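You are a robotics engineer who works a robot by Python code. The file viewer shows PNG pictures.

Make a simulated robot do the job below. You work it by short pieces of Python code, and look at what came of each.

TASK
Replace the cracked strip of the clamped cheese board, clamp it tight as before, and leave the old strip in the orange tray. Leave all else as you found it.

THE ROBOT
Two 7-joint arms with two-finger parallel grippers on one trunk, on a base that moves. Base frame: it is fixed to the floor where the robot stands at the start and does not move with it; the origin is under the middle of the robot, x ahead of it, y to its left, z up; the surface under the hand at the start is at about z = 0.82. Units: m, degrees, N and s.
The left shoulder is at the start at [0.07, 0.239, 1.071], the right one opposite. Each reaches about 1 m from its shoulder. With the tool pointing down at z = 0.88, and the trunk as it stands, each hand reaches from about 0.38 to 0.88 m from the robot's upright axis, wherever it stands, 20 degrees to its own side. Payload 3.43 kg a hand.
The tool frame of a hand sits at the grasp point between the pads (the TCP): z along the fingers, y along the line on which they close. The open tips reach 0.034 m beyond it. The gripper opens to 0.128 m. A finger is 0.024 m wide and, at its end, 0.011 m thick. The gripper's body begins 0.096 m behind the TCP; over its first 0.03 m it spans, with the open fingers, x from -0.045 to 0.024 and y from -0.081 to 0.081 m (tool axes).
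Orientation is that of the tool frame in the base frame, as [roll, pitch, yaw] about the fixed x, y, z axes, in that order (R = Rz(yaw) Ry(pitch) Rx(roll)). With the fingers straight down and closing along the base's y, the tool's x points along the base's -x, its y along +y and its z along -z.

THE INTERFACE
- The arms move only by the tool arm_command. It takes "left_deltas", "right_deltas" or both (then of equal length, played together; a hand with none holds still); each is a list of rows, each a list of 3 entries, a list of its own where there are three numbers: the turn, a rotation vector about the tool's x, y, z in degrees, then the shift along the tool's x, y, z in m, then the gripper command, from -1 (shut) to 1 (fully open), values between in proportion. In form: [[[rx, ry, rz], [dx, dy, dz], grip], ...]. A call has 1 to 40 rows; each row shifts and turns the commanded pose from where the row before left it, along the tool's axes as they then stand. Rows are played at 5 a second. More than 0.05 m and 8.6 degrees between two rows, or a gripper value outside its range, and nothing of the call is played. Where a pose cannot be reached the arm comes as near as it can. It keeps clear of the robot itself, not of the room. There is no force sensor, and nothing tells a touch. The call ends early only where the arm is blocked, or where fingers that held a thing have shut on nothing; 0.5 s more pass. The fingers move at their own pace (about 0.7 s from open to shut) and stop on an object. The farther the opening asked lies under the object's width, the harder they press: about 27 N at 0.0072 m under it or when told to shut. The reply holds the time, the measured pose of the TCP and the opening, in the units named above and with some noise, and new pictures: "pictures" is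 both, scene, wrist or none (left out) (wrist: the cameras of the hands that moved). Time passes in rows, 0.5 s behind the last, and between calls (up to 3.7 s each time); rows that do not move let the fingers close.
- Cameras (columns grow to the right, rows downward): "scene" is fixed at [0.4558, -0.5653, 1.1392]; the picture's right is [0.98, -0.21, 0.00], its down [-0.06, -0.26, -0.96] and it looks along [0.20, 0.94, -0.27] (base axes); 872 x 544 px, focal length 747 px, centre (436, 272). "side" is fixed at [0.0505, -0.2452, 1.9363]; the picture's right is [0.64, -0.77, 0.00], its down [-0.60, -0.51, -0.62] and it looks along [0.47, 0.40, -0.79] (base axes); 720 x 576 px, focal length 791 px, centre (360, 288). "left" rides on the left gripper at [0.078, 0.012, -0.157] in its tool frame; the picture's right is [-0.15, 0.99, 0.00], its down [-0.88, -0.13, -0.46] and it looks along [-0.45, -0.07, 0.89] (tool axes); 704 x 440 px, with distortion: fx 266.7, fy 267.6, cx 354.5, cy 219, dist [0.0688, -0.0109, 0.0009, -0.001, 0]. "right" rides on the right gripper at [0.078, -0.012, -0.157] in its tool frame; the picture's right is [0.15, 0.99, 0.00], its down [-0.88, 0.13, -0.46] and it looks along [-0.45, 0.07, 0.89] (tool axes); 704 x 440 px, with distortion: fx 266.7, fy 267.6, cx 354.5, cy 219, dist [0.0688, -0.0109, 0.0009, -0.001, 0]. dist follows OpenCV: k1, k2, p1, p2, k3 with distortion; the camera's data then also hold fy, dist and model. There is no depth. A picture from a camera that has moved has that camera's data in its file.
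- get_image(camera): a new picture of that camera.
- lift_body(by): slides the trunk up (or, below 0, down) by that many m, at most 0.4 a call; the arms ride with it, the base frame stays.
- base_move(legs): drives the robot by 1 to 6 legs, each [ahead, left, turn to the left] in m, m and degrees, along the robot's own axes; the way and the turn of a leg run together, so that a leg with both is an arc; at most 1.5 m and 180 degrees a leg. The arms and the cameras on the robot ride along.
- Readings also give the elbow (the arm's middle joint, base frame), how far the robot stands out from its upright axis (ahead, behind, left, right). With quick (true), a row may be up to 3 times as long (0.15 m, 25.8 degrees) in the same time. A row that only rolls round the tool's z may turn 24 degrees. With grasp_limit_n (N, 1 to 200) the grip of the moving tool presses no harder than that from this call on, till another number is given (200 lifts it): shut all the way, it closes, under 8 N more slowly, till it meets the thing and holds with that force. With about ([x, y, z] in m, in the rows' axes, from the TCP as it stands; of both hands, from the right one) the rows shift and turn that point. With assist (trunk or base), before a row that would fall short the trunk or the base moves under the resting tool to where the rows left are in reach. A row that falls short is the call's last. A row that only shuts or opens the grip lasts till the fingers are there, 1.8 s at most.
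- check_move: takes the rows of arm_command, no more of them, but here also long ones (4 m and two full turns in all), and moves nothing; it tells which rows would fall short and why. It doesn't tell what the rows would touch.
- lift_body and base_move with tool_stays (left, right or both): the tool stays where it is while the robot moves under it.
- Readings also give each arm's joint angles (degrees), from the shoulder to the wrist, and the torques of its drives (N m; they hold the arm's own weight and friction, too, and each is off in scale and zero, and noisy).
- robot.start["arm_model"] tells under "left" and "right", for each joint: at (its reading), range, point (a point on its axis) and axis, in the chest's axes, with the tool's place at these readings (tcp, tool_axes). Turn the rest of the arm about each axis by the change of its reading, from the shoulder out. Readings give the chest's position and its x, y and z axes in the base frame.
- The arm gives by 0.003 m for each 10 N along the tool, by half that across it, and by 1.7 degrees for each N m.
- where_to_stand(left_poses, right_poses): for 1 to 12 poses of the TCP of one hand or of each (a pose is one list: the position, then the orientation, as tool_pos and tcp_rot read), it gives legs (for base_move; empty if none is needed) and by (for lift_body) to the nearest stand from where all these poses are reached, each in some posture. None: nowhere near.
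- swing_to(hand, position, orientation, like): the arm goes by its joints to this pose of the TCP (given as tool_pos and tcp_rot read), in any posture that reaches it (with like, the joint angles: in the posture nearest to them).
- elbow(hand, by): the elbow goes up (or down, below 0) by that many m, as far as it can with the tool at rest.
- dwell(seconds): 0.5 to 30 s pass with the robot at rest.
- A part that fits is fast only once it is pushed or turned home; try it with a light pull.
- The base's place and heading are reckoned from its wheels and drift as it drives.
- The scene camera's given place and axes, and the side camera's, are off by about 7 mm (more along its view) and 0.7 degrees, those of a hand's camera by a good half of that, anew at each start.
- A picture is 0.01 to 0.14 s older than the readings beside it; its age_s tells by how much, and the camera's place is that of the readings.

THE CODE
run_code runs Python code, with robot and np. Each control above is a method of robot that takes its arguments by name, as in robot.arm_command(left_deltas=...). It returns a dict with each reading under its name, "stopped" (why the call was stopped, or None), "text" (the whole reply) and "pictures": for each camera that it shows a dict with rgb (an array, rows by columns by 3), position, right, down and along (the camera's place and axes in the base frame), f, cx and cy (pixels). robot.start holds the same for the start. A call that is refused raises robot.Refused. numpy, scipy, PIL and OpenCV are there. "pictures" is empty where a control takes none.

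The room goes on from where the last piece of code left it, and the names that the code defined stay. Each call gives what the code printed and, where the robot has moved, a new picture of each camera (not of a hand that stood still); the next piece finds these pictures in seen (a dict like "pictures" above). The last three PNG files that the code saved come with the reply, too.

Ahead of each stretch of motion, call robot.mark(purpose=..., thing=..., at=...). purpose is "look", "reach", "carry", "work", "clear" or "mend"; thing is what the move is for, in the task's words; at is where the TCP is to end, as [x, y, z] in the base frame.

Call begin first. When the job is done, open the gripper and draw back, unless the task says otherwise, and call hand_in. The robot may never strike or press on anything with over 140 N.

Request:
begin()

```text
The code runs in /workdir/runs/start0.
time: 0.0
left_tool_pos: [0.4543, 0.3344, 1.0869]
left_tcp_rot: [-179.9, 0.0, 180.0]
left_gripper_width: 0.1279
left_joint angles: [111.1, 59.3, -73.2, 116.3, 117.1, -115.2, 64.8]
left_joint torques: [19.37, -5.22, 6.32, -2.1, -0.21, -0.22, 0.02]
left_elbow: [0.2963, 0.5921, 1.1685]
right_tool_pos: [0.5168, -0.07, 1.0663]
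right_tcp_rot: [-179.9, -0.1, 180.0]
right_gripper_width: 0.1281
right_joint angles: [102.4, 22.8, -68.7, 103.9, -71.6, 111.8, -93.2]
right_joint torques: [21.24, 0.4, 8.09, -1.9, 0.14, 0.25, 0.18]
right_elbow: [0.4644, -0.3817, 1.1715]
trunk travel left (down, up): [-0.551, 0.389]
robot x, y, heading: [-0.0034, -0.002, -0.1]
stands out: [0.573, 0.299, 0.672, 0.451]
chest position: [0.0038, 0.0003, 1.0715]
chest axes: [[1.0, 0.0, -0.0039], [0.0, 1.0, -0.0011], [0.0039, 0.0011, 1.0]]
at 0 s; pictures: scene, right, left, side
```

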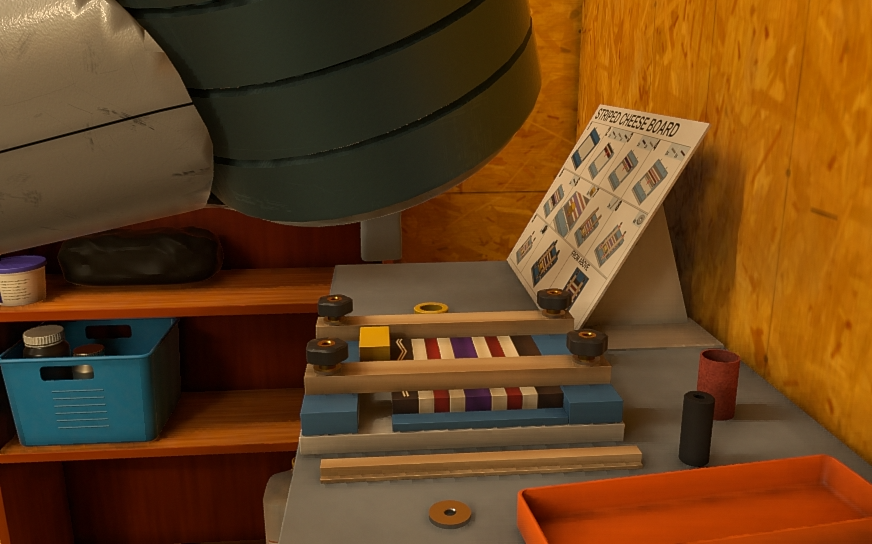

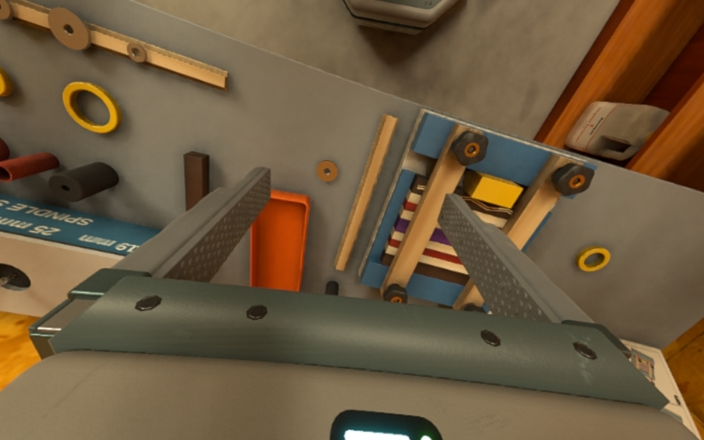

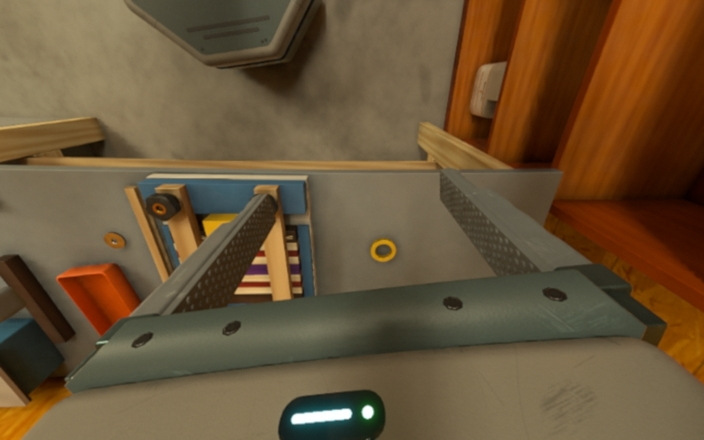

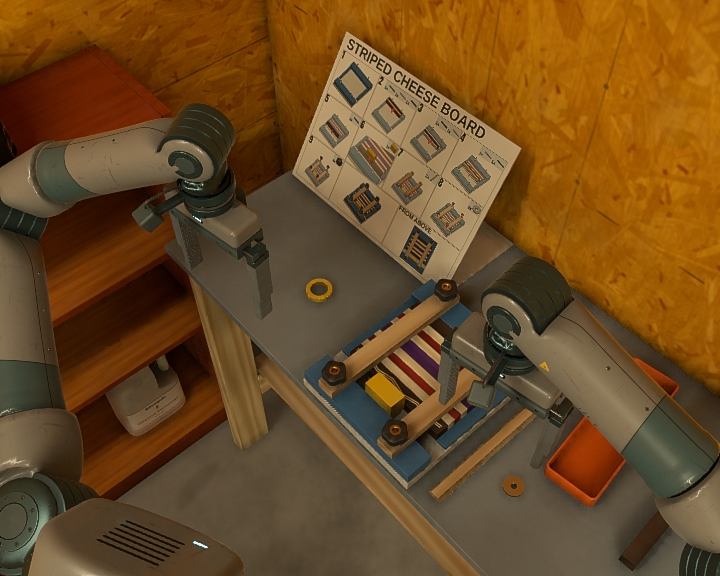

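```python
from PIL import Image
import cv2
S=robot.start
print(S.keys())
for k,p in S['pictures'].items():
    print(k,{a:(b if a!='rgb' else b.shape) for a,b in p.items()})
def crop(p,box,s,name):
    im=Image.fromarray(p['rgb'] if isinstance(p,dict) else p).crop(box)
    im=im.resize((int(im.width*s),int(im.height*s)),Image.LANCZOS); im.save(name)
crop(S['pictures']['side'],(280,20,530,290),5,'a.png')
crop(S['pictures']['scene'],(280,260,660,500),4,'b.png')
crop(S['pictures']['side'],(290,260,560,520),5,'c.png')
print(S['arm_model'])
```

```text
dict_keys(['stopped', 'text', 'time', 'left_tool_pos', 'left_tcp_rot', 'left_gripper_width', 'left_joint angles', 'left_joint torques', 'left_elbow', 'right_tool_pos', 'right_tcp_rot', 'right_gripper_width', 'right_joint angles', 'right_joint torques', 'right_elbow', 'trunk travel left (down, up)', 'robot x, y, heading', 'stands out', 'chest position', 'chest axes', 'pictures', 'arm_model'])
scene {'position': array([ 0.4558, -0.5653,  1.1392]), 'right': array([ 0.9776, -0.2105,  0.    ]), 'down': array([-0.0569, -0.2644, -0.9627]), 'along': array([ 0.2026,  0.9412, -0.2705]), 'f': 747.3, 'cx': 436.0, 'cy': 272.0, 'age_s': 0.113, 'rgb': (544, 872, 3)}
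right {'position': array([ 0.4404, -0.0822,  1.2236]), 'right': array([-0.1461,  0.9892, -0.0026]), 'down': array([0.8817, 0.1314, 0.4532]), 'along': array([ 0.4487,  0.064 , -0.8914]), 'f': 266.7, 'cx': 354.5, 'cy': 219.0, 'fy': 267.6, 'dist': array([ 0.0688, -0.0109,  0.0009, -0.001 ,  0.    ]), 'model': 'radial', 'age_s': 0.118, 'rgb': (440, 704, 3)}
left {'position': array([0.3757, 0.3476, 1.2442]), 'right': array([ 0.1459,  0.9893, -0.001 ]), 'down': array([ 0.8812, -0.1294,  0.4547]), 'along': array([ 0.4497, -0.0673, -0.8906]), 'f': 266.7, 'cx': 354.5, 'cy': 219.0, 'fy': 267.6, 'dist': array([ 0.0688, -0.0109,  0.0009, -0.001 ,  0.    ]), 'model': 'radial', 'age_s': 0.126, 'rgb': (440, 704, 3)}
side {'position': array([ 0.0505, -0.2452,  1.9363]), 'right': array([ 0.6432, -0.7657,  0.    ]), 'down': array([-0.6037, -0.5071, -0.6152]), 'along': array([ 0.471 ,  0.3957, -0.7884]), 'f': 791.3, 'cx': 360.0, 'cy': 288.0, 'age_s': 0.106, 'rgb': (576, 720, 3)}
{'left': {'at': [111.12, 59.31, -73.22, 116.27, 117.09, -115.19, 64.75], 'range': [[-66.0, 170.0], [-23.0, 147.0], [-147.0, 147.0], [2.0, 144.0], [-164.0, 164.0], [-115.0, 115.0], [-172.0, 172.0]], 'point': [[0.0659, 0.1621, 0.0008], [0.0659, 0.2383, 0.0009], [0.127, 0.3488, 0.0249], [0.2911, 0.5906, 0.0994], [0.3559, 0.5205, 0.159], [0.4435, 0.3329, 0.2567], [0.4439, 0.3331, 0.2017]], 'axis': [[0.0, -1.0, -0.0011], [-0.3639, -0.001, 0.9314], [-0.4754, -0.8597, -0.1867], [0.5797, -0.1465, -0.8015], [-0.383, 0.8193, -0.4268], [-0.9043, -0.4268, -0.0079], [-0.0077, -0.0022, 1.0]], 'slides': [False, False, False, False, False, False, False], 'tcp': [0.4453, 0.3334, 0.0207], 'tool_axes': [[-1.0, -0.0003, -0.0077], [-0.0003, 1.0, 0.0022], [0.0077, 0.0022, -1.0]]}, 'right': {'at': [102.37, 22.83, -68.71, 103.89, -71.62,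 111.83, -93.22], 'range': [[-66.0, 170.0], [-23.0, 147.0], [-147.0, 147.0], [2.0, 144.0], [-164.0, 164.0], [-115.0, 115.0], [-172.0, 172.0]], 'point': [[0.0659, -0.1645, 0.0004], [0.0659, -0.2406, 0.0004], [0.1815, -0.2905, 0.0261], [0.4602, -0.3789, 0.1004], [0.4961, -0.2847, 0.1504], [0.5075, -0.0726, 0.2358], [0.5079, -0.0726, 0.1808]], 'axis': [[0.0, -1.0, -0.0011], [0.218, 0.0011, -0.976], [0.8995, -0.3882, 0.2005], [-0.3406, -0.3356, 0.8783], [0.0497, 0.9264, 0.3732], [-0.9984, 0.0562, -0.0067], [0.0067, 0.0011, -1.0]], 'slides': [False, False, False, False, False, False, False], 'tcp': [0.5091, -0.0724, -0.0002], 'tool_axes': [[-1.0, 0.0, -0.0067], [0.0, 1.0, 0.0011], [0.0067, 0.0011, -1.0]]}}
at 0 s; pictures: a.png, b.png, c.png
```

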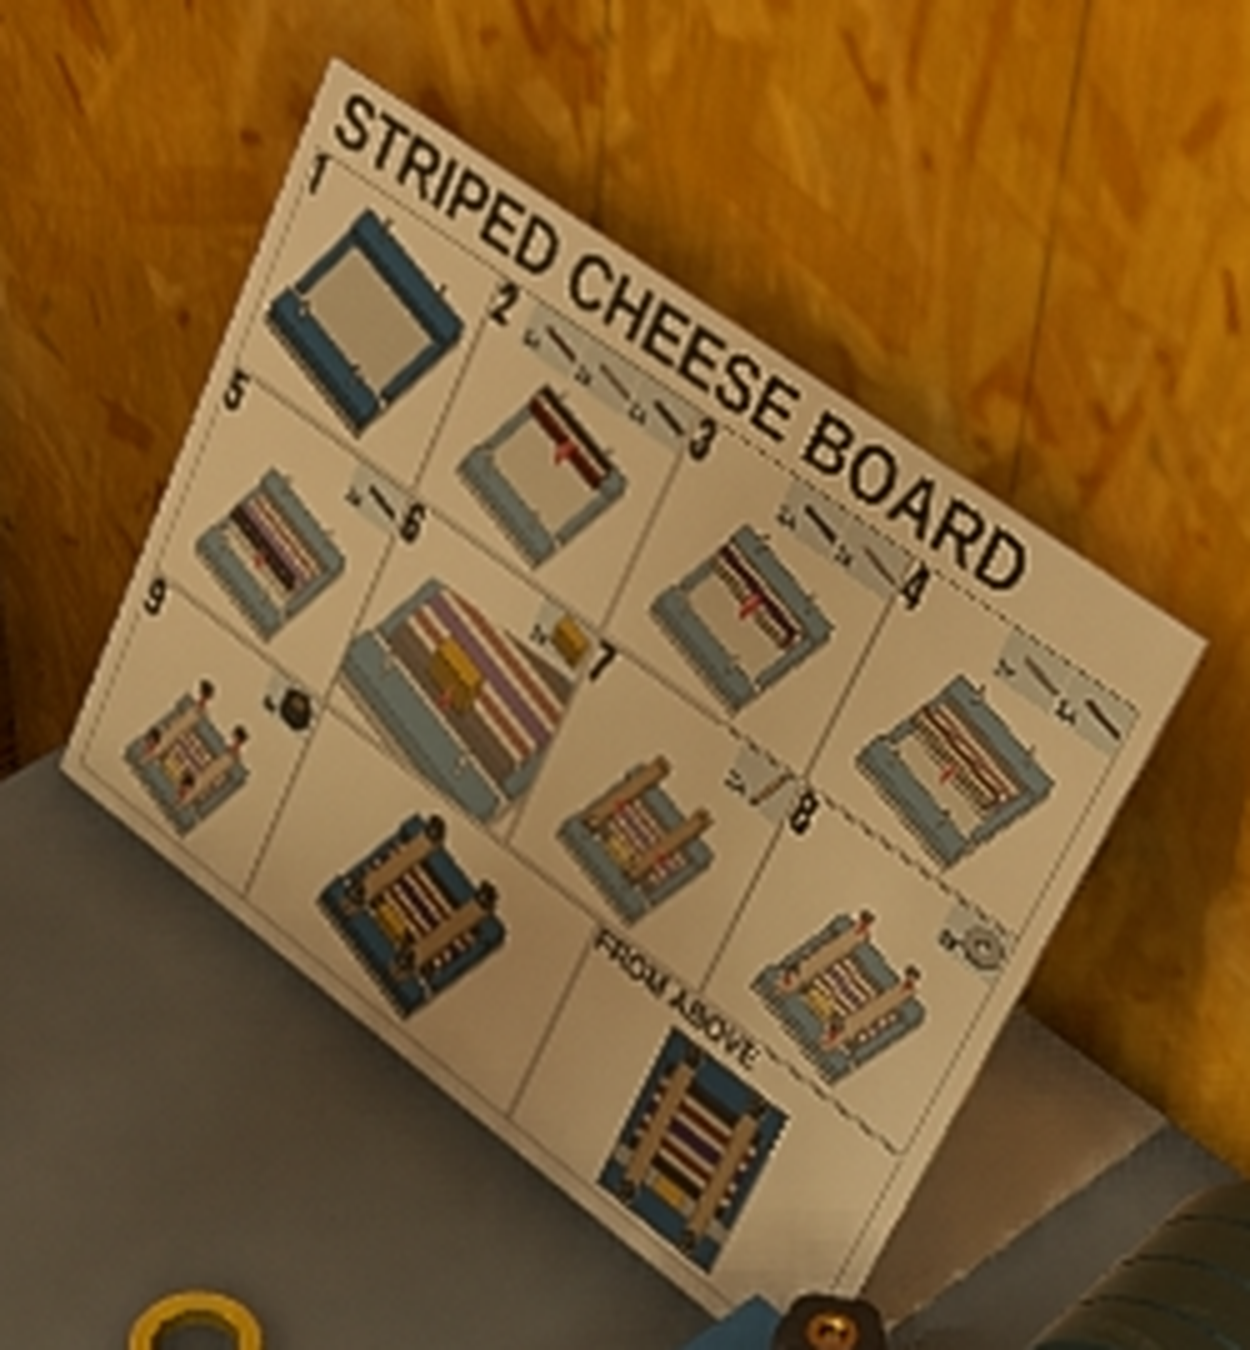

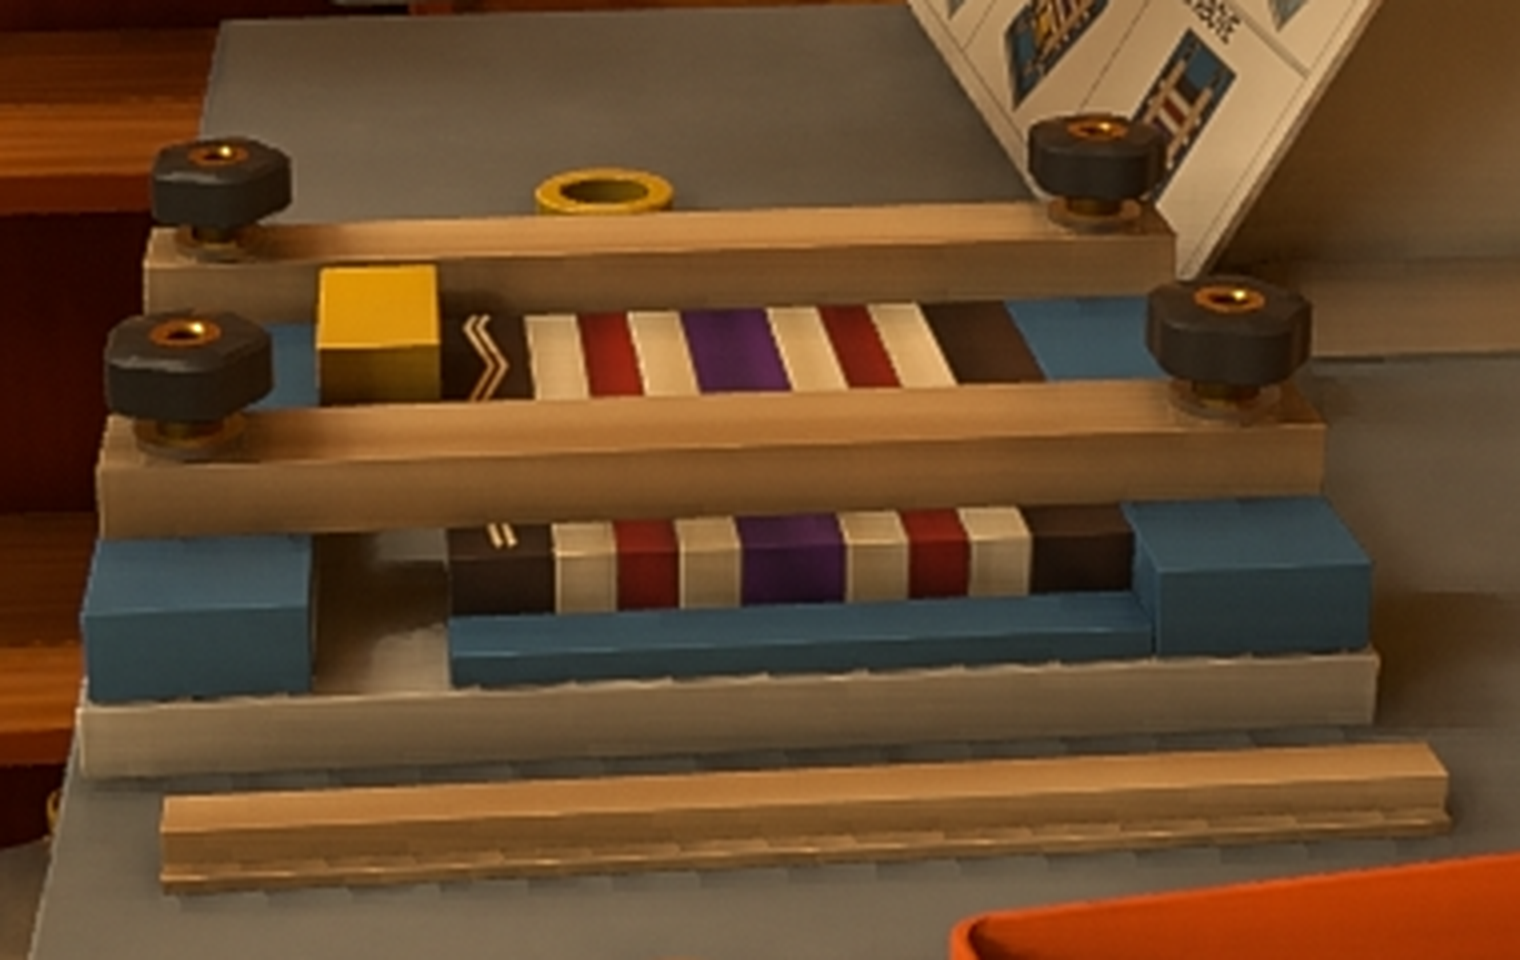

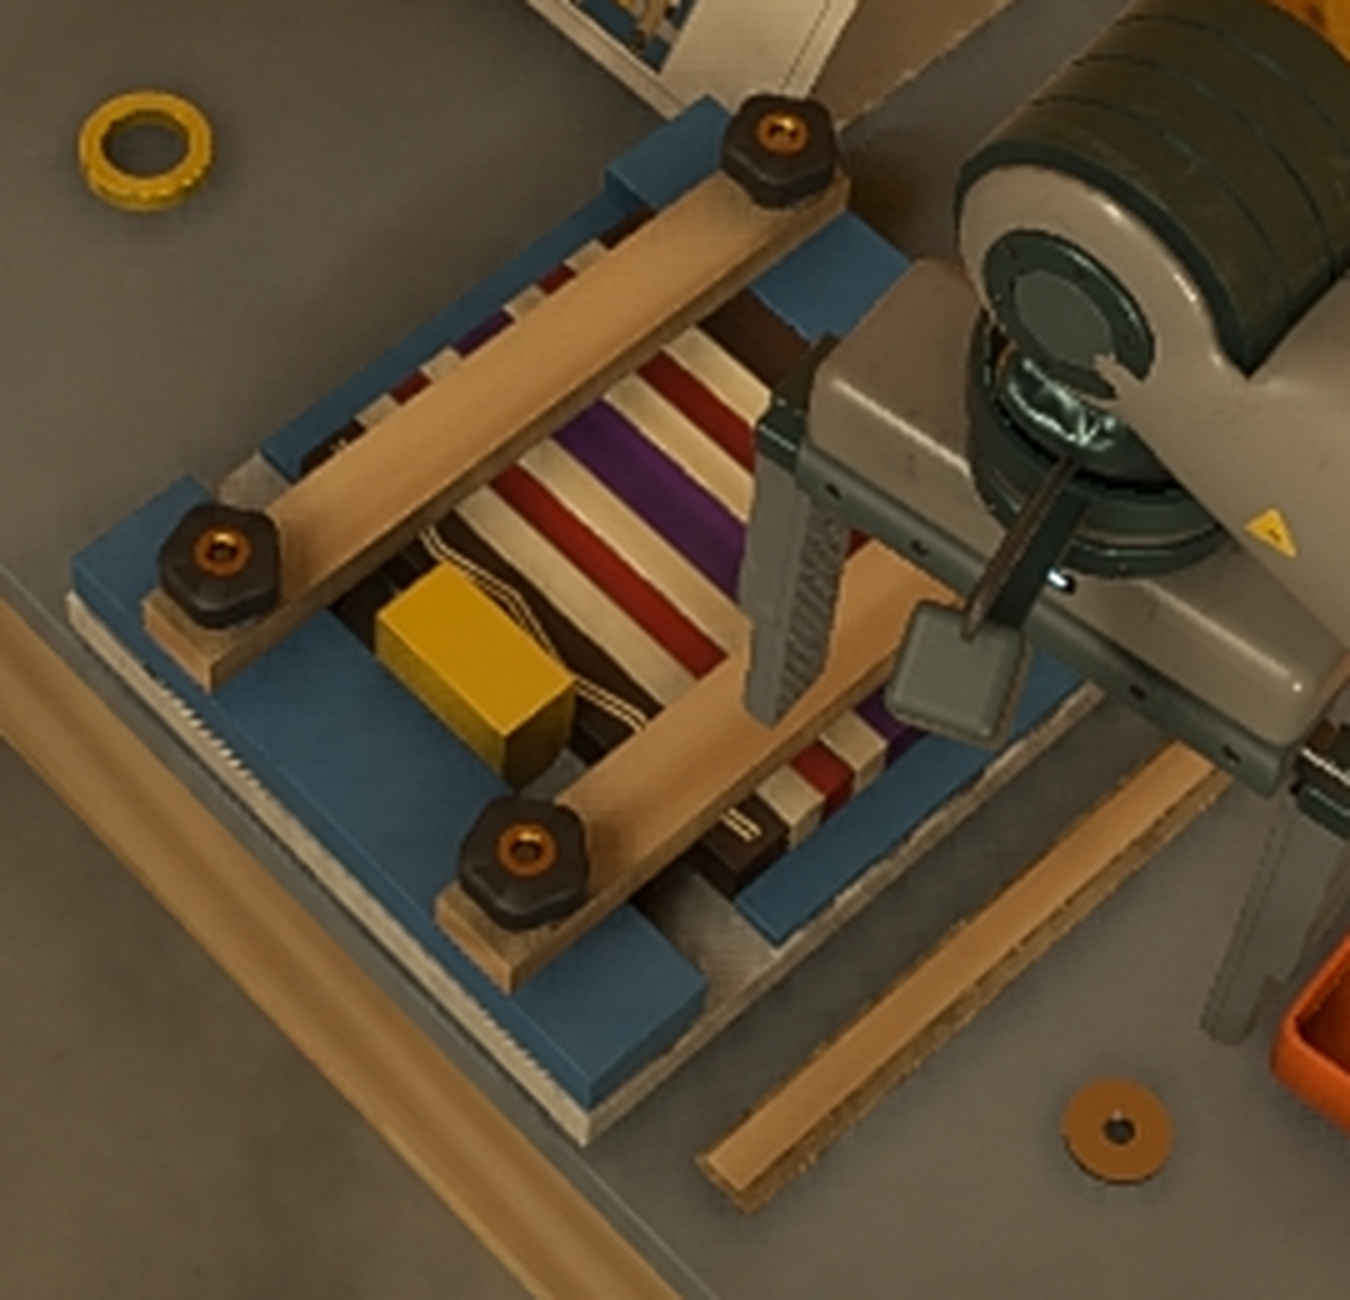

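```python
crop(S['pictures']['right'],(300,80,640,330),4,'a.png')
crop(S['pictures']['right'],(0,0,350,330),4,'b.png')
crop(S['pictures']['left'],(0,150,350,400),4,'c.png')
from scipy.spatial.transform import Rotation as Rot
def Kd(p):
    K=np.array([[p['f'],0,p['cx']],[0,p.get('fy',p['f']),p['cy']],[0,0,1.]])
    return K,np.array(p.get('dist',np.zeros(5)),float)
def Rc(p): return np.array([p['right'],p['down'],p['along']],float)
def ray(p,uv):
    K,d=Kd(p)
    n=cv2.undistortPointsIter(np.array([[uv]],float),K,d,None,None,(3,100,1e-10))[0,0]
    v=Rc(p).T@np.array([n[0],n[1],1.]); return np.array(p['position'],float),v/np.linalg.norm(v)
def onz(p,uv,z):
    o,v=ray(p,uv); return o+v*(z-o[2])/v[2]
def proj(p,X):
    K,d=Kd(p); X=np.atleast_2d(np.array(X,float))
    Xc=(X-np.array(p['position']))@Rc(p).T
    return cv2.projectPoints(Xc,np.zeros(3),np.zeros(3),K,d)[0][:,0]
def tri(obs):
    A=np.zeros((3,3));b=np.zeros(3)
    for p,uv in obs:
        o,v=ray(p,uv);M=np.eye(3)-np.outer(v,v);A+=M;b+=M@o
    X=np.linalg.solve(A,b)
    return X,[np.round(proj(p,X)[0]-uv,1) for p,uv in obs]
np.set_printoptions(precision=4,suppress=True,linewidth=150)
P0=S['pictures']
```

```text
at 0 s; pictures: a.png, b.png, c.png
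```

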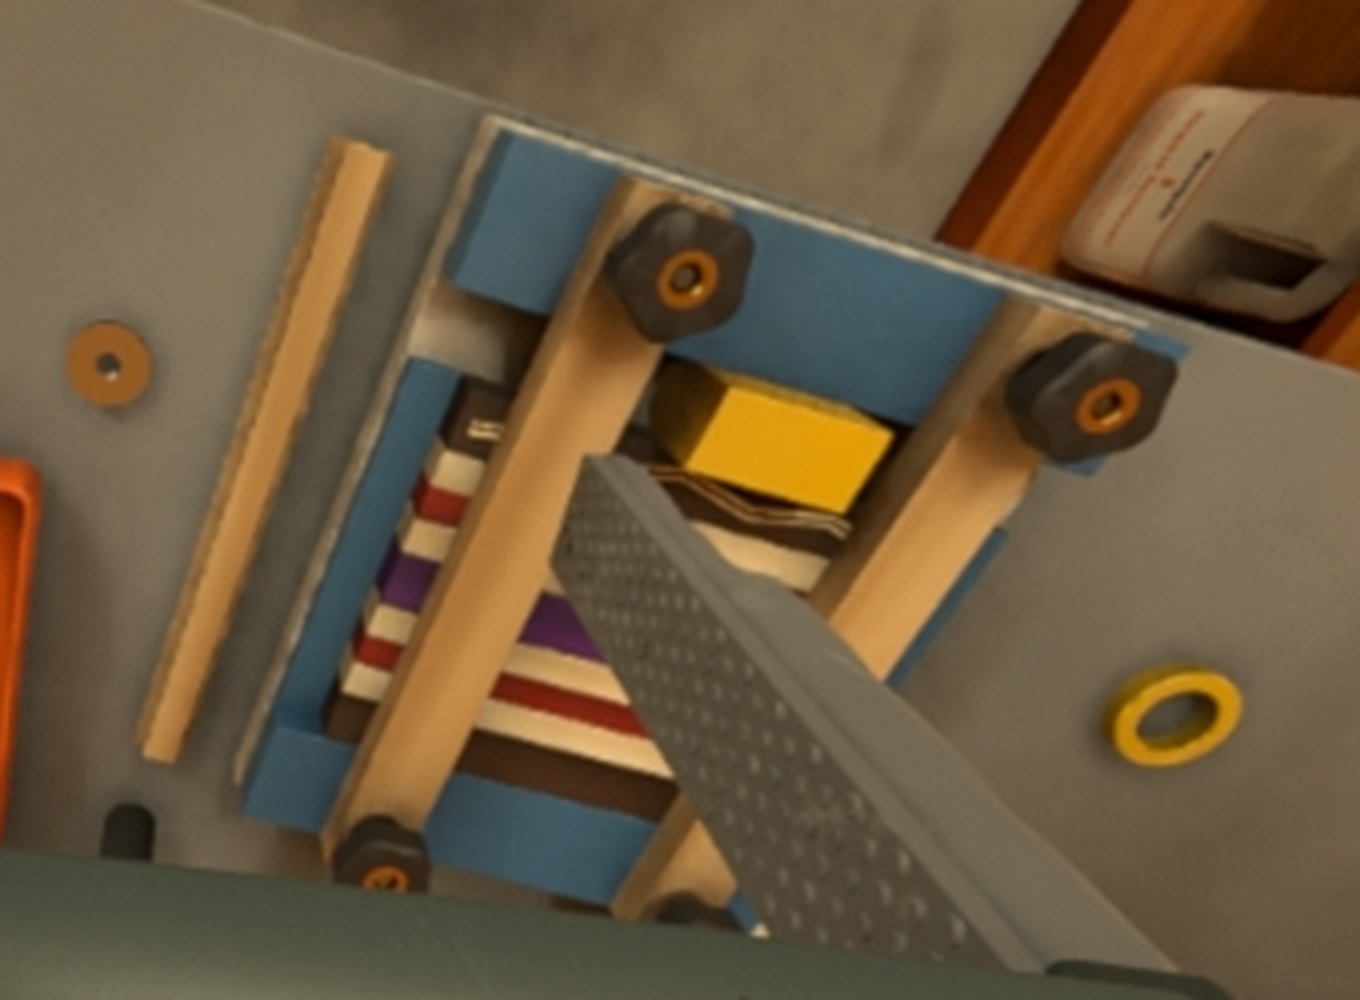

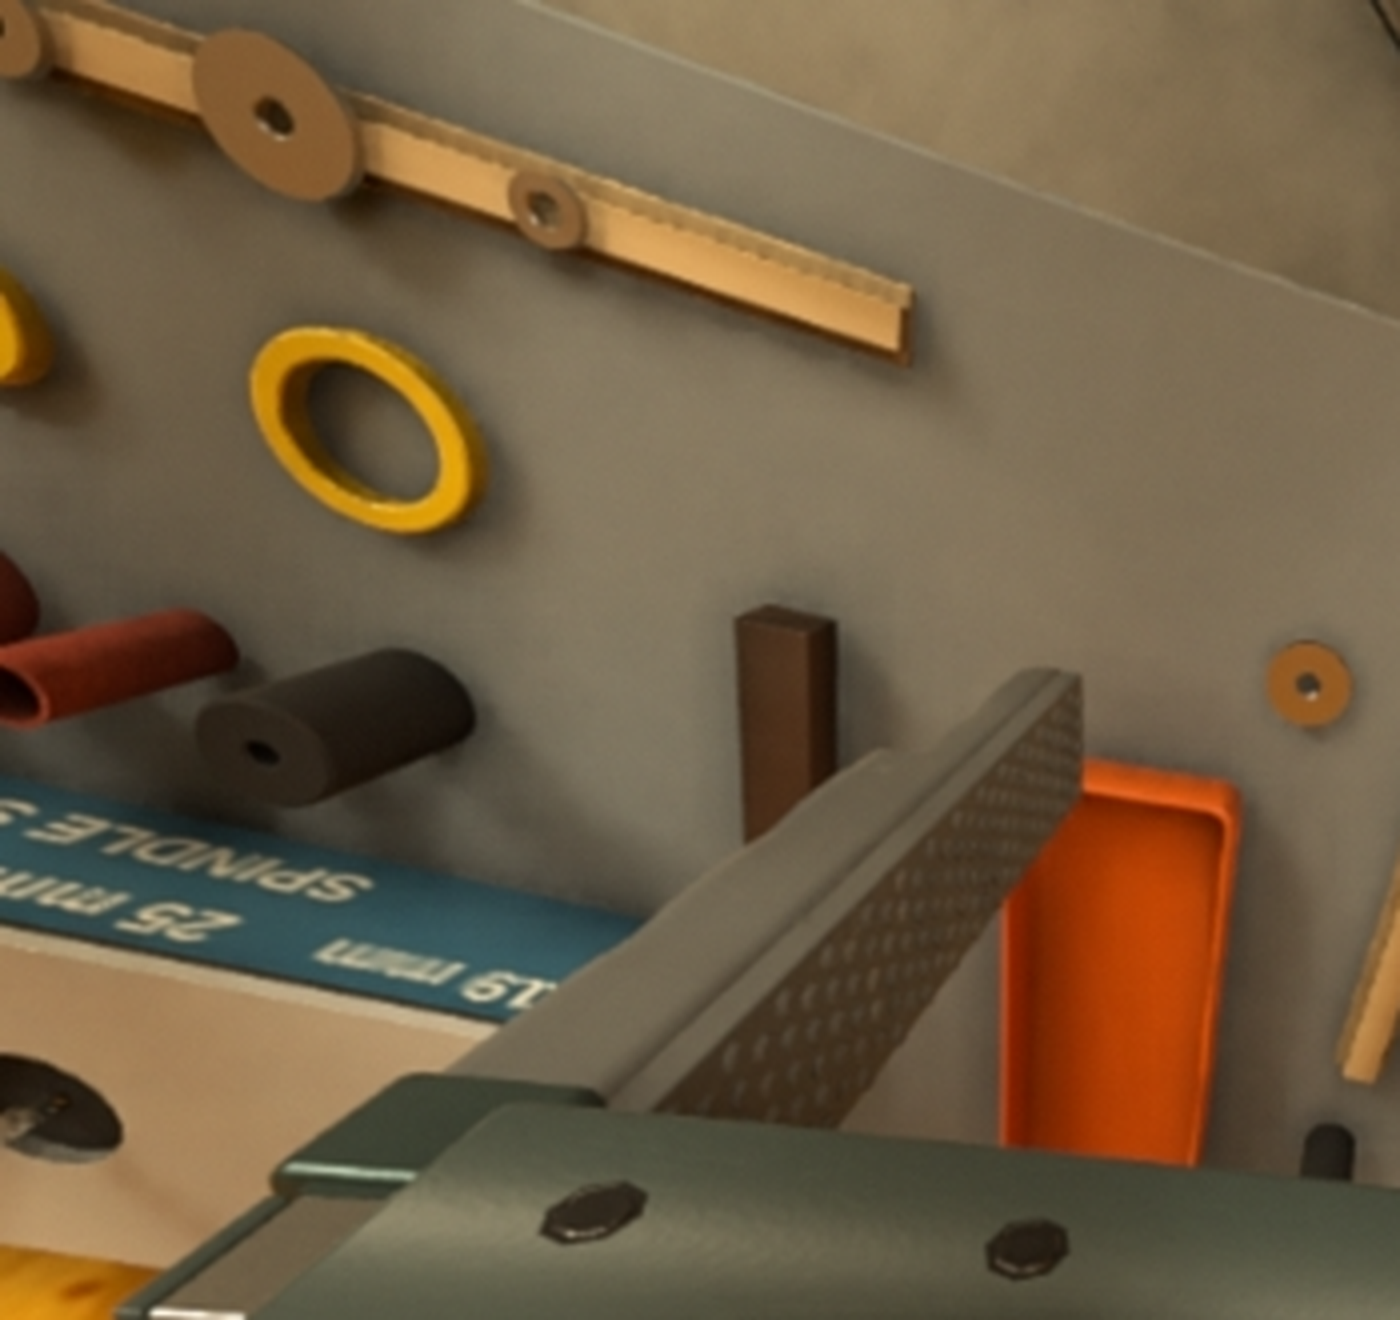

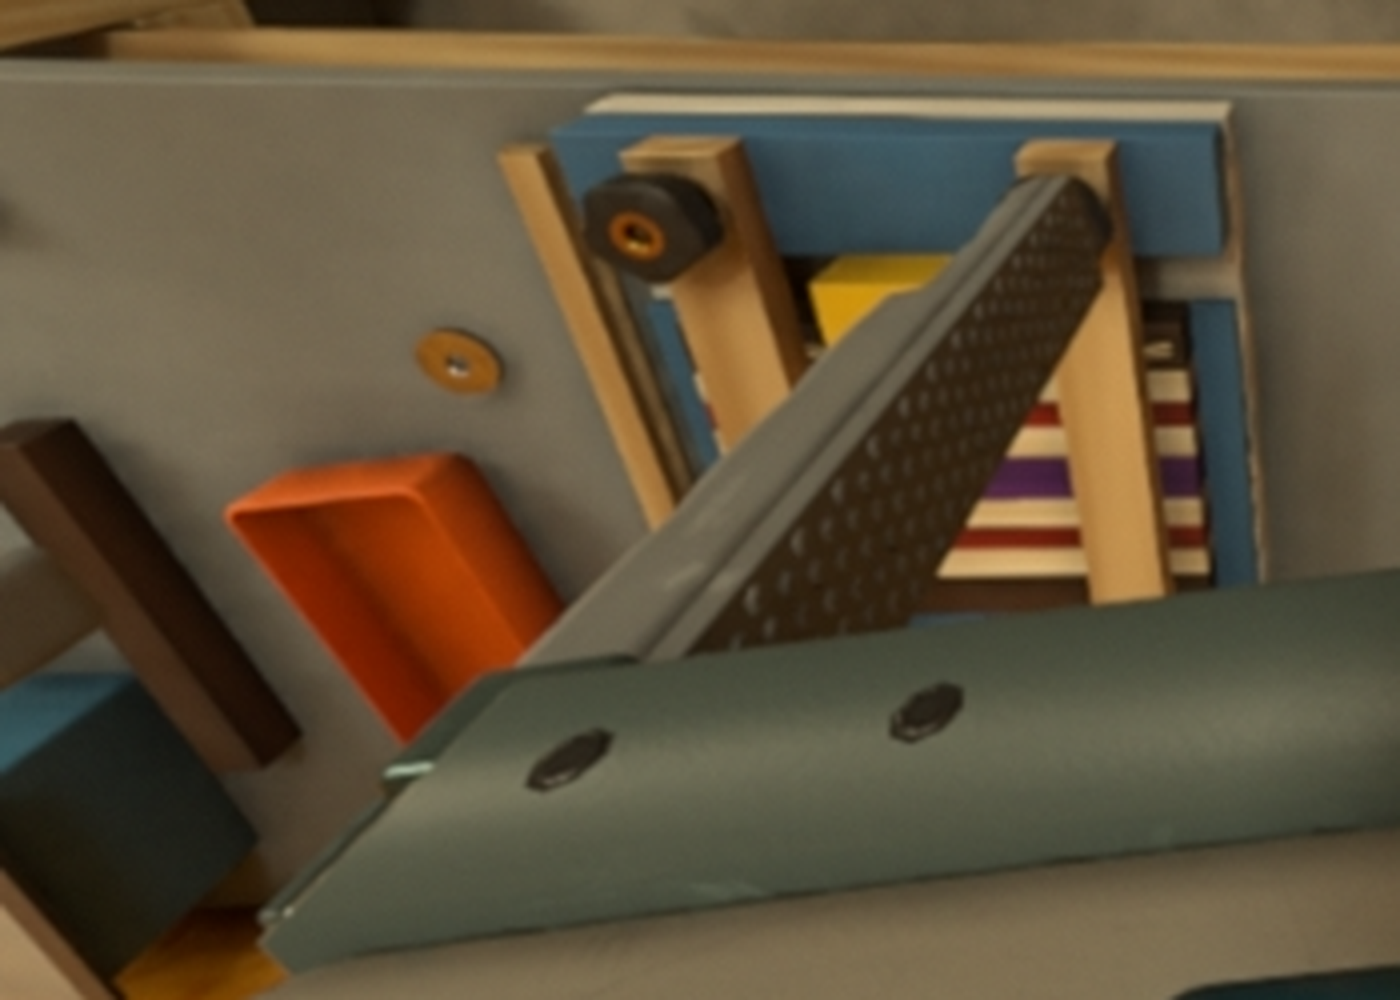

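```python
sc=lambda x,y:(P0['scene'],(280+x/4,260+y/4))
sd=lambda x,y:(P0['side'],(290+x/5,260+y/5))
rr=lambda x,y:(P0['right'],(300+x/4,80+y/4))
ll=lambda x,y:(P0['left'],(x/4,150+y/4))
feat={
'kNL':[sc(218,154),sd(222,550),rr(1108,404)],
'kFL':[sc(1096,129),sd(782,132)],
'kNR':[sc(186,332),sd(526,850),rr(688,279),ll(637,236)],
'kFR':[sc(1228,297),rr(386,884)],
'wedge NR':[sc(318,347),sd(503,735),rr(729,385),ll(810,284)],
'wedge FR':[sc(439,344),sd(574,680),rr(684,468)],
'wedge NL':[sc(321,268),sd(377,614),rr(893,435)],
'wedge FL':[sc(435,265),sd(447,561),rr(845,512)],
'railN NR top':[sc(83,611),sd(591,1076),rr(513,137),ll(551,134)],
'railN FR top':[sc(308,603),sd(704,977),rr(466,280)],
'railN NL top':[sd(72,556),ll(1216,127)],
'railF FR top':[sc(1369,560),rr(246,815)],
'caulR NR top':[sc(99,466),sd(512,962),ll(621,155)],
'caulR NL top':[sc(107,417),sd(437,901),ll(723,151)],
'caulL NR top':[sc(144,266),sd(211,663),ll(1016,161)],
'caulL NL top':[sd(144,603),ll(1109,159)],
'strip NR top':[sc(449,560),sd(735,868),rr(470,388)],
'washer':[(P0['scene'],(450,512)),sd(1118,1130),rr(109,364),ll(459,361)],
'ring':[sc(604,189),sd(146,145),rr(1176,717),(P0['left'],(383.5,250.5))],
}
F={}
for k,o in feat.items():
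    X,e=tri(o);F[k]=X;print(k,X,e)
```

```text
kNL [0.5141 0.2015 0.8995] [array([ 3.8, -3.4]), array([-3. ,  3.8]), array([-2.3,  1.7])]
kFL [0.7522 0.1656 0.9026] [array([ 7.1, -4. ]), array([-3.6,  4. ])]
kNR [0.4938 0.063  0.9034] [array([ 2.3, -4.8]), array([-1.3,  4.2]), array([-1.5,  2. ]), array([ 1.7, -0.2])]
kFR [0.7263 0.026  0.9057] [array([ 4.1, -3.5]), array([ 0.4, -3.2])]
wedge NR [0.5275 0.0977 0.8837] [array([ 3.2, -4.5]), array([-1.2,  4.4]), array([-0.6,  1.7]), array([ 1.2, -0.4])]
wedge FR [0.5574 0.0956 0.8812] [array([ 4.5, -2.8]), array([-2.1,  3.8]), array([0.2, 1. ])]
wedge NL [0.5366 0.1575 0.8806] [array([ 4.4, -3.1]), array([-2.6,  3.6]), array([-1. ,  0.9])]
wedge FL [0.5654 0.1535 0.8806] [array([ 4.4, -3.1]), array([-2.8,  3.4]), array([-1.1,  0.8])]
railN NR top [0.4668 0.0152 0.8604] [array([ 1.8, -3.9]), array([-1.1,  4.9]), array([0.1, 2.9]), array([0.8, 0.5])]
railN FR top [0.5135 0.0116 0.8583] [array([ 1.9, -2.9]), array([-2.3,  4.1]), array([-0.9,  3.4])]
railN NL top [0.5004 0.2525 0.8645] [array([-2.3,  2.3]), array([0. , 3.4])]
railF FR top [ 0.7379 -0.0263  0.8634] [array([ 3.6, -2.9]), array([ 0.4, -2.3])]
caulR NR top [0.4739 0.0505 0.878 ] [array([ 3.4, -4.4]), array([-0.8,  4.4]), array([1.8, 1. ])]
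caulR NL top [0.4772 0.082  0.8751] [array([ 3.5, -3. ]), array([-1.2,  3.3]), array([0.7, 0.5])]
caulL NR top [0.4934 0.1841 0.8765] [array([ 4.7, -4.3]), array([-0.8,  4.2]), array([ 1.1, -0.5])]
caulL NL top [0.4985 0.2164 0.8805] [array([-0.9,  1. ]), array([0.1, 1.4])]
strip NR top [0.5476 0.0241 0.8592] [array([ 4.2, -3.1]), array([-1.5,  4.7]), array([0.8, 1.9])]
washer [ 0.5674 -0.1052  0.8274] [array([ 3. , -1.7]), array([-1.6,  3.8]), array([0.9, 1.7]), array([-0.6,  0.8])]
ring [0.655  0.3611 0.8297] [array([ 4.8, -4. ]), array([-1.9,  3.7]), array([-0.8,  0.5]), array([ 0.5, -1.1])]
at 0 s; pictures: none, as the robot has not moved
```

```python
def avg(cam,n=6):
    ps=[]
    for i in range(n):
        r=robot.get_image(camera=cam); ps.append(r['pictures'][cam])
    p=dict(ps[-1]); p['rgb']=np.clip(np.mean([q['rgb'].astype(float) for q in ps],0)+.5,0,255).astype(np.uint8)
    for k in ('position','right','down','along'): p[k]=np.mean([q[k] for q in ps],0)
    p['_r']={k:v for k,v in r.items() if k!='pictures'}
    p['_sd']=np.std([q['position'] for q in ps],0)
    return p
A0={c:avg(c,4) for c in ('scene','side','left','right')}
print(A0['right']['_r'],A0['right']['_sd'])
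def Rof(e): return Rot.from_euler('xyz',e,degrees=True).as_matrix()
def view(p,box,s,name,pts=None,lines=None,gamma=1.0,grid=0):
    im=Image.fromarray(p['rgb']).crop(box); im=np.array(im.resize((int(im.width*s),int(im.height*s)),Image.BICUBIC))
    if gamma!=1: im=(255*(im/255.)**gamma).astype(np.uint8)
    im=np.ascontiguousarray(im)
    f=lambda uv:(int(round((uv[0]-box[0])*s*16)),int(round((uv[1]-box[1])*s*16)))
    if pts is not None:
        for uv in proj(p,pts):
            if np.all(np.abs(uv)<3000): cv2.circle(im,f(uv),3*16,(0,255,0),1,cv2.LINE_AA,4)
    if lines is not None:
        for a,b in lines:
            uv=proj(p,np.linspace(a,b,12))
            if np.all(np.abs(uv)<3000):
                for i in range(11): cv2.line(im,f(uv[i]),f(uv[i+1]),(0,255,0),1,cv2.LINE_AA,4)
    Image.fromarray(im).save(name)
def tips(r,h):
    R=Rof(r[h+'_tcp_rot']);t=np.array(r[h+'_tool_pos']);w=r[h+'_gripper_width']/2
    return np.array([t+R@np.array([x,sy*(w+d),0.034]) for sy in(-1,1) for d in (0,0.011) for x in(-.012,.012)])
view(A0['right'],(220,140,500,250),5,'a.png',tips(S,'right'))
view(A0['left'],(220,140,500,250),5,'b.png',tips(S,'left'))
view(A0['side'],(160,220,580,490),3.5,'c.png',np.vstack([tips(S,'left'),tips(S,'right')]),gamma=.7)
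```

```text
{'stopped': None, 'text': 'taken', 'taken': ''} [0. 0. 0.]
at 0 s; pictures: a.png, b.png, c.png
```

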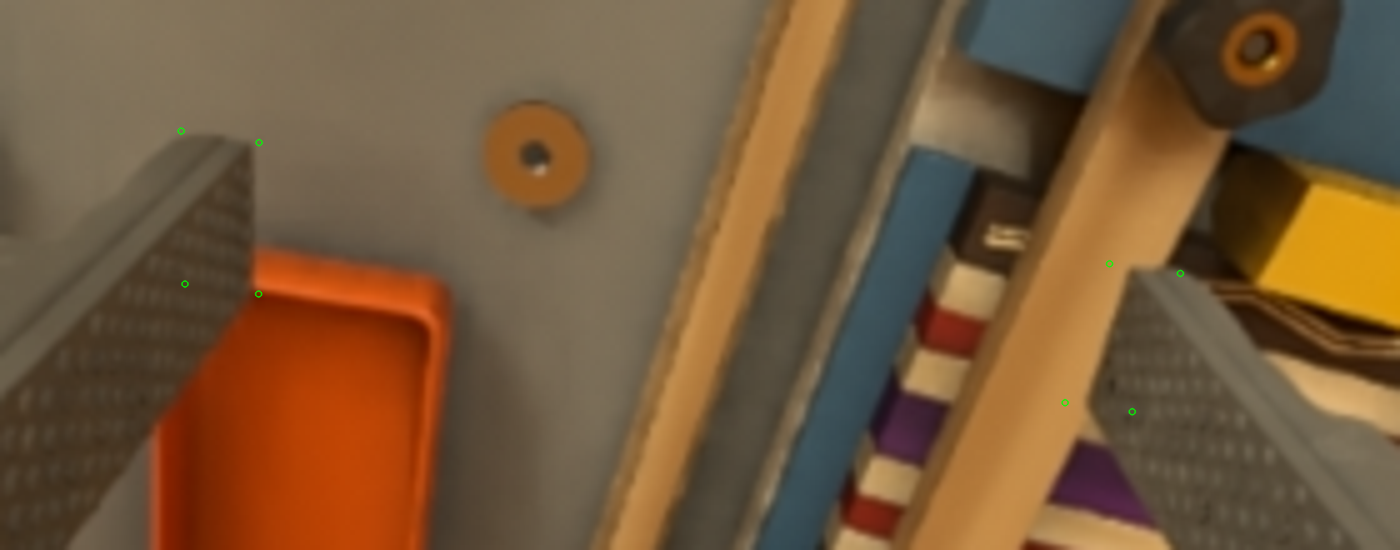

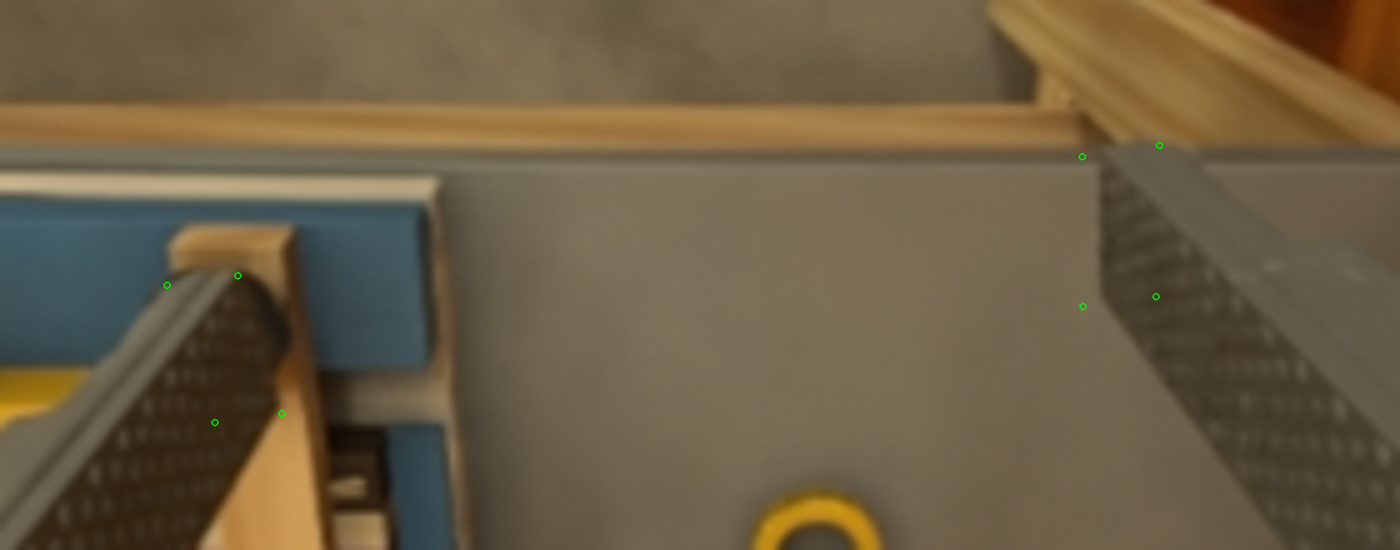

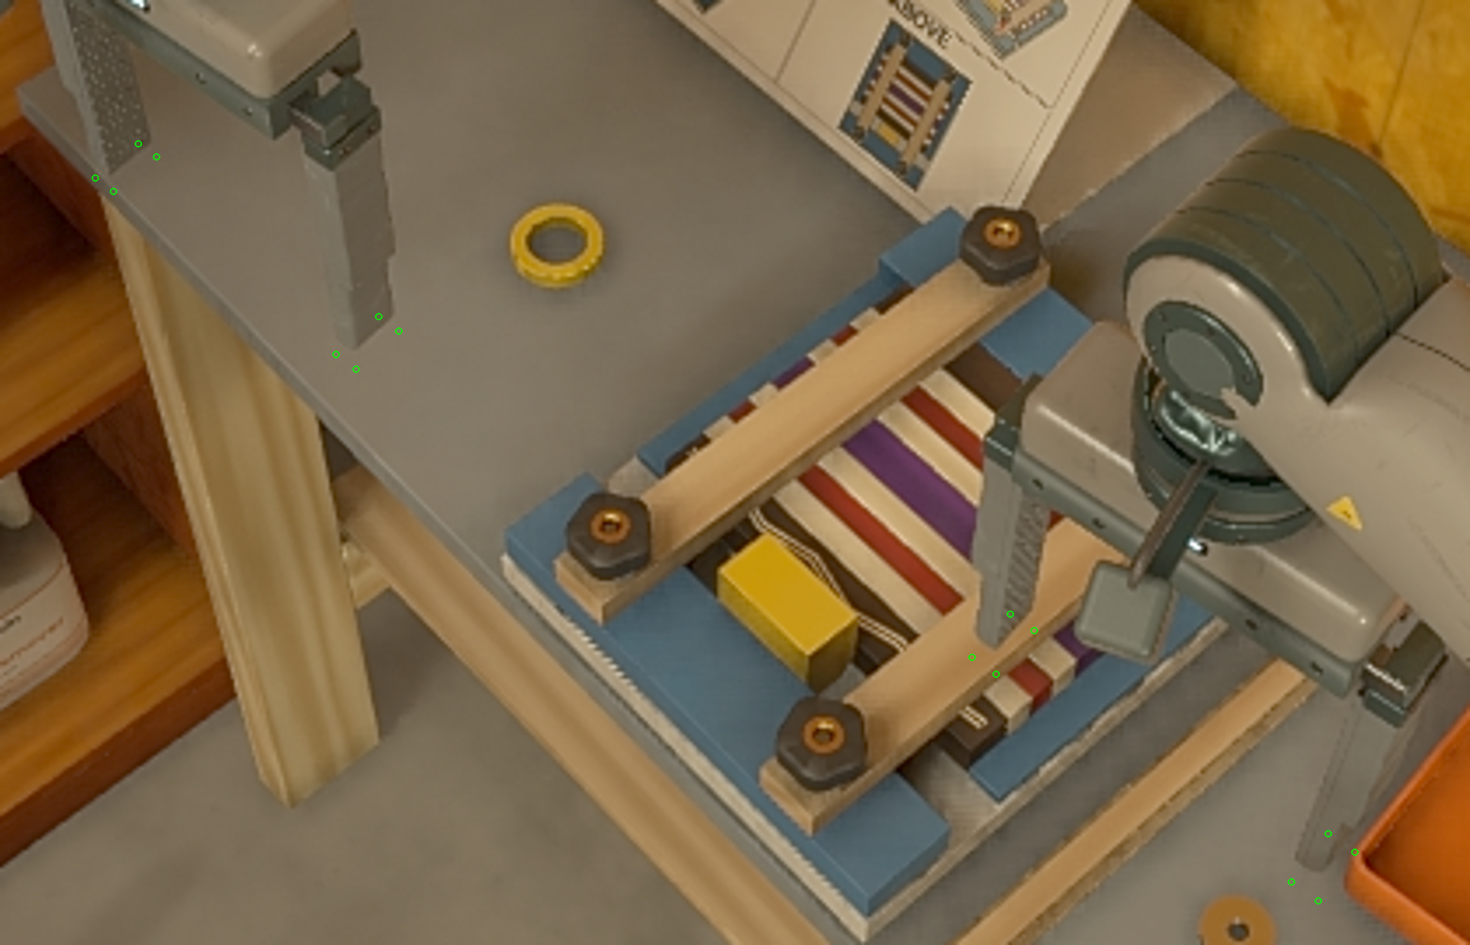

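```python
from scipy.optimize import least_squares
for h in('left','right'):
    for p in (P0[h],A0[h]):
        R=Rof(S[h+'_tcp_rot']);print(h,R.T@(p['position']-np.array(S[h+'_tool_pos'])),(Rc(p)@R).ravel())
print([l for l in S['text'].split('\n') if 'cam' in l.lower()])
import os;print(os.listdir('.'))
print([a for a in dir(robot) if not a.startswith('_')])
view(A0['side'],(295,270,475,490),7,'a.png',gamma=.7)
view(A0['scene'],(290,285,450,465),8,'b.png',gamma=.7)
view(A0['scene'],(490,280,650,460),8,'c.png',gamma=.7)
```

```text
left [ 0.0786  0.0129 -0.1573] [-0.1459  0.9893 -0.0007 -0.8812 -0.1302 -0.4545 -0.4497 -0.0657  0.8907]
left [ 0.0786  0.0129 -0.1573] [-0.1459  0.9893 -0.0007 -0.8812 -0.1302 -0.4545 -0.4497 -0.0657  0.8907]
right [ 0.0767 -0.0125 -0.1571] [ 0.1461  0.9892  0.0011 -0.8809  0.1306 -0.455  -0.4503  0.0656  0.8905]
right [ 0.0767 -0.0125 -0.1571] [ 0.1461  0.9892  0.0011 -0.8809  0.1306 -0.455  -0.4503  0.0656  0.8905]
[]
['now.json', '.link', '.new', 'a.png', '.mark', 'c.png', '.shown', 'printed.txt', 'pics', 'b.png']
['Refused', 'start']
at 0 s; pictures: a.png, b.png, c.png
```

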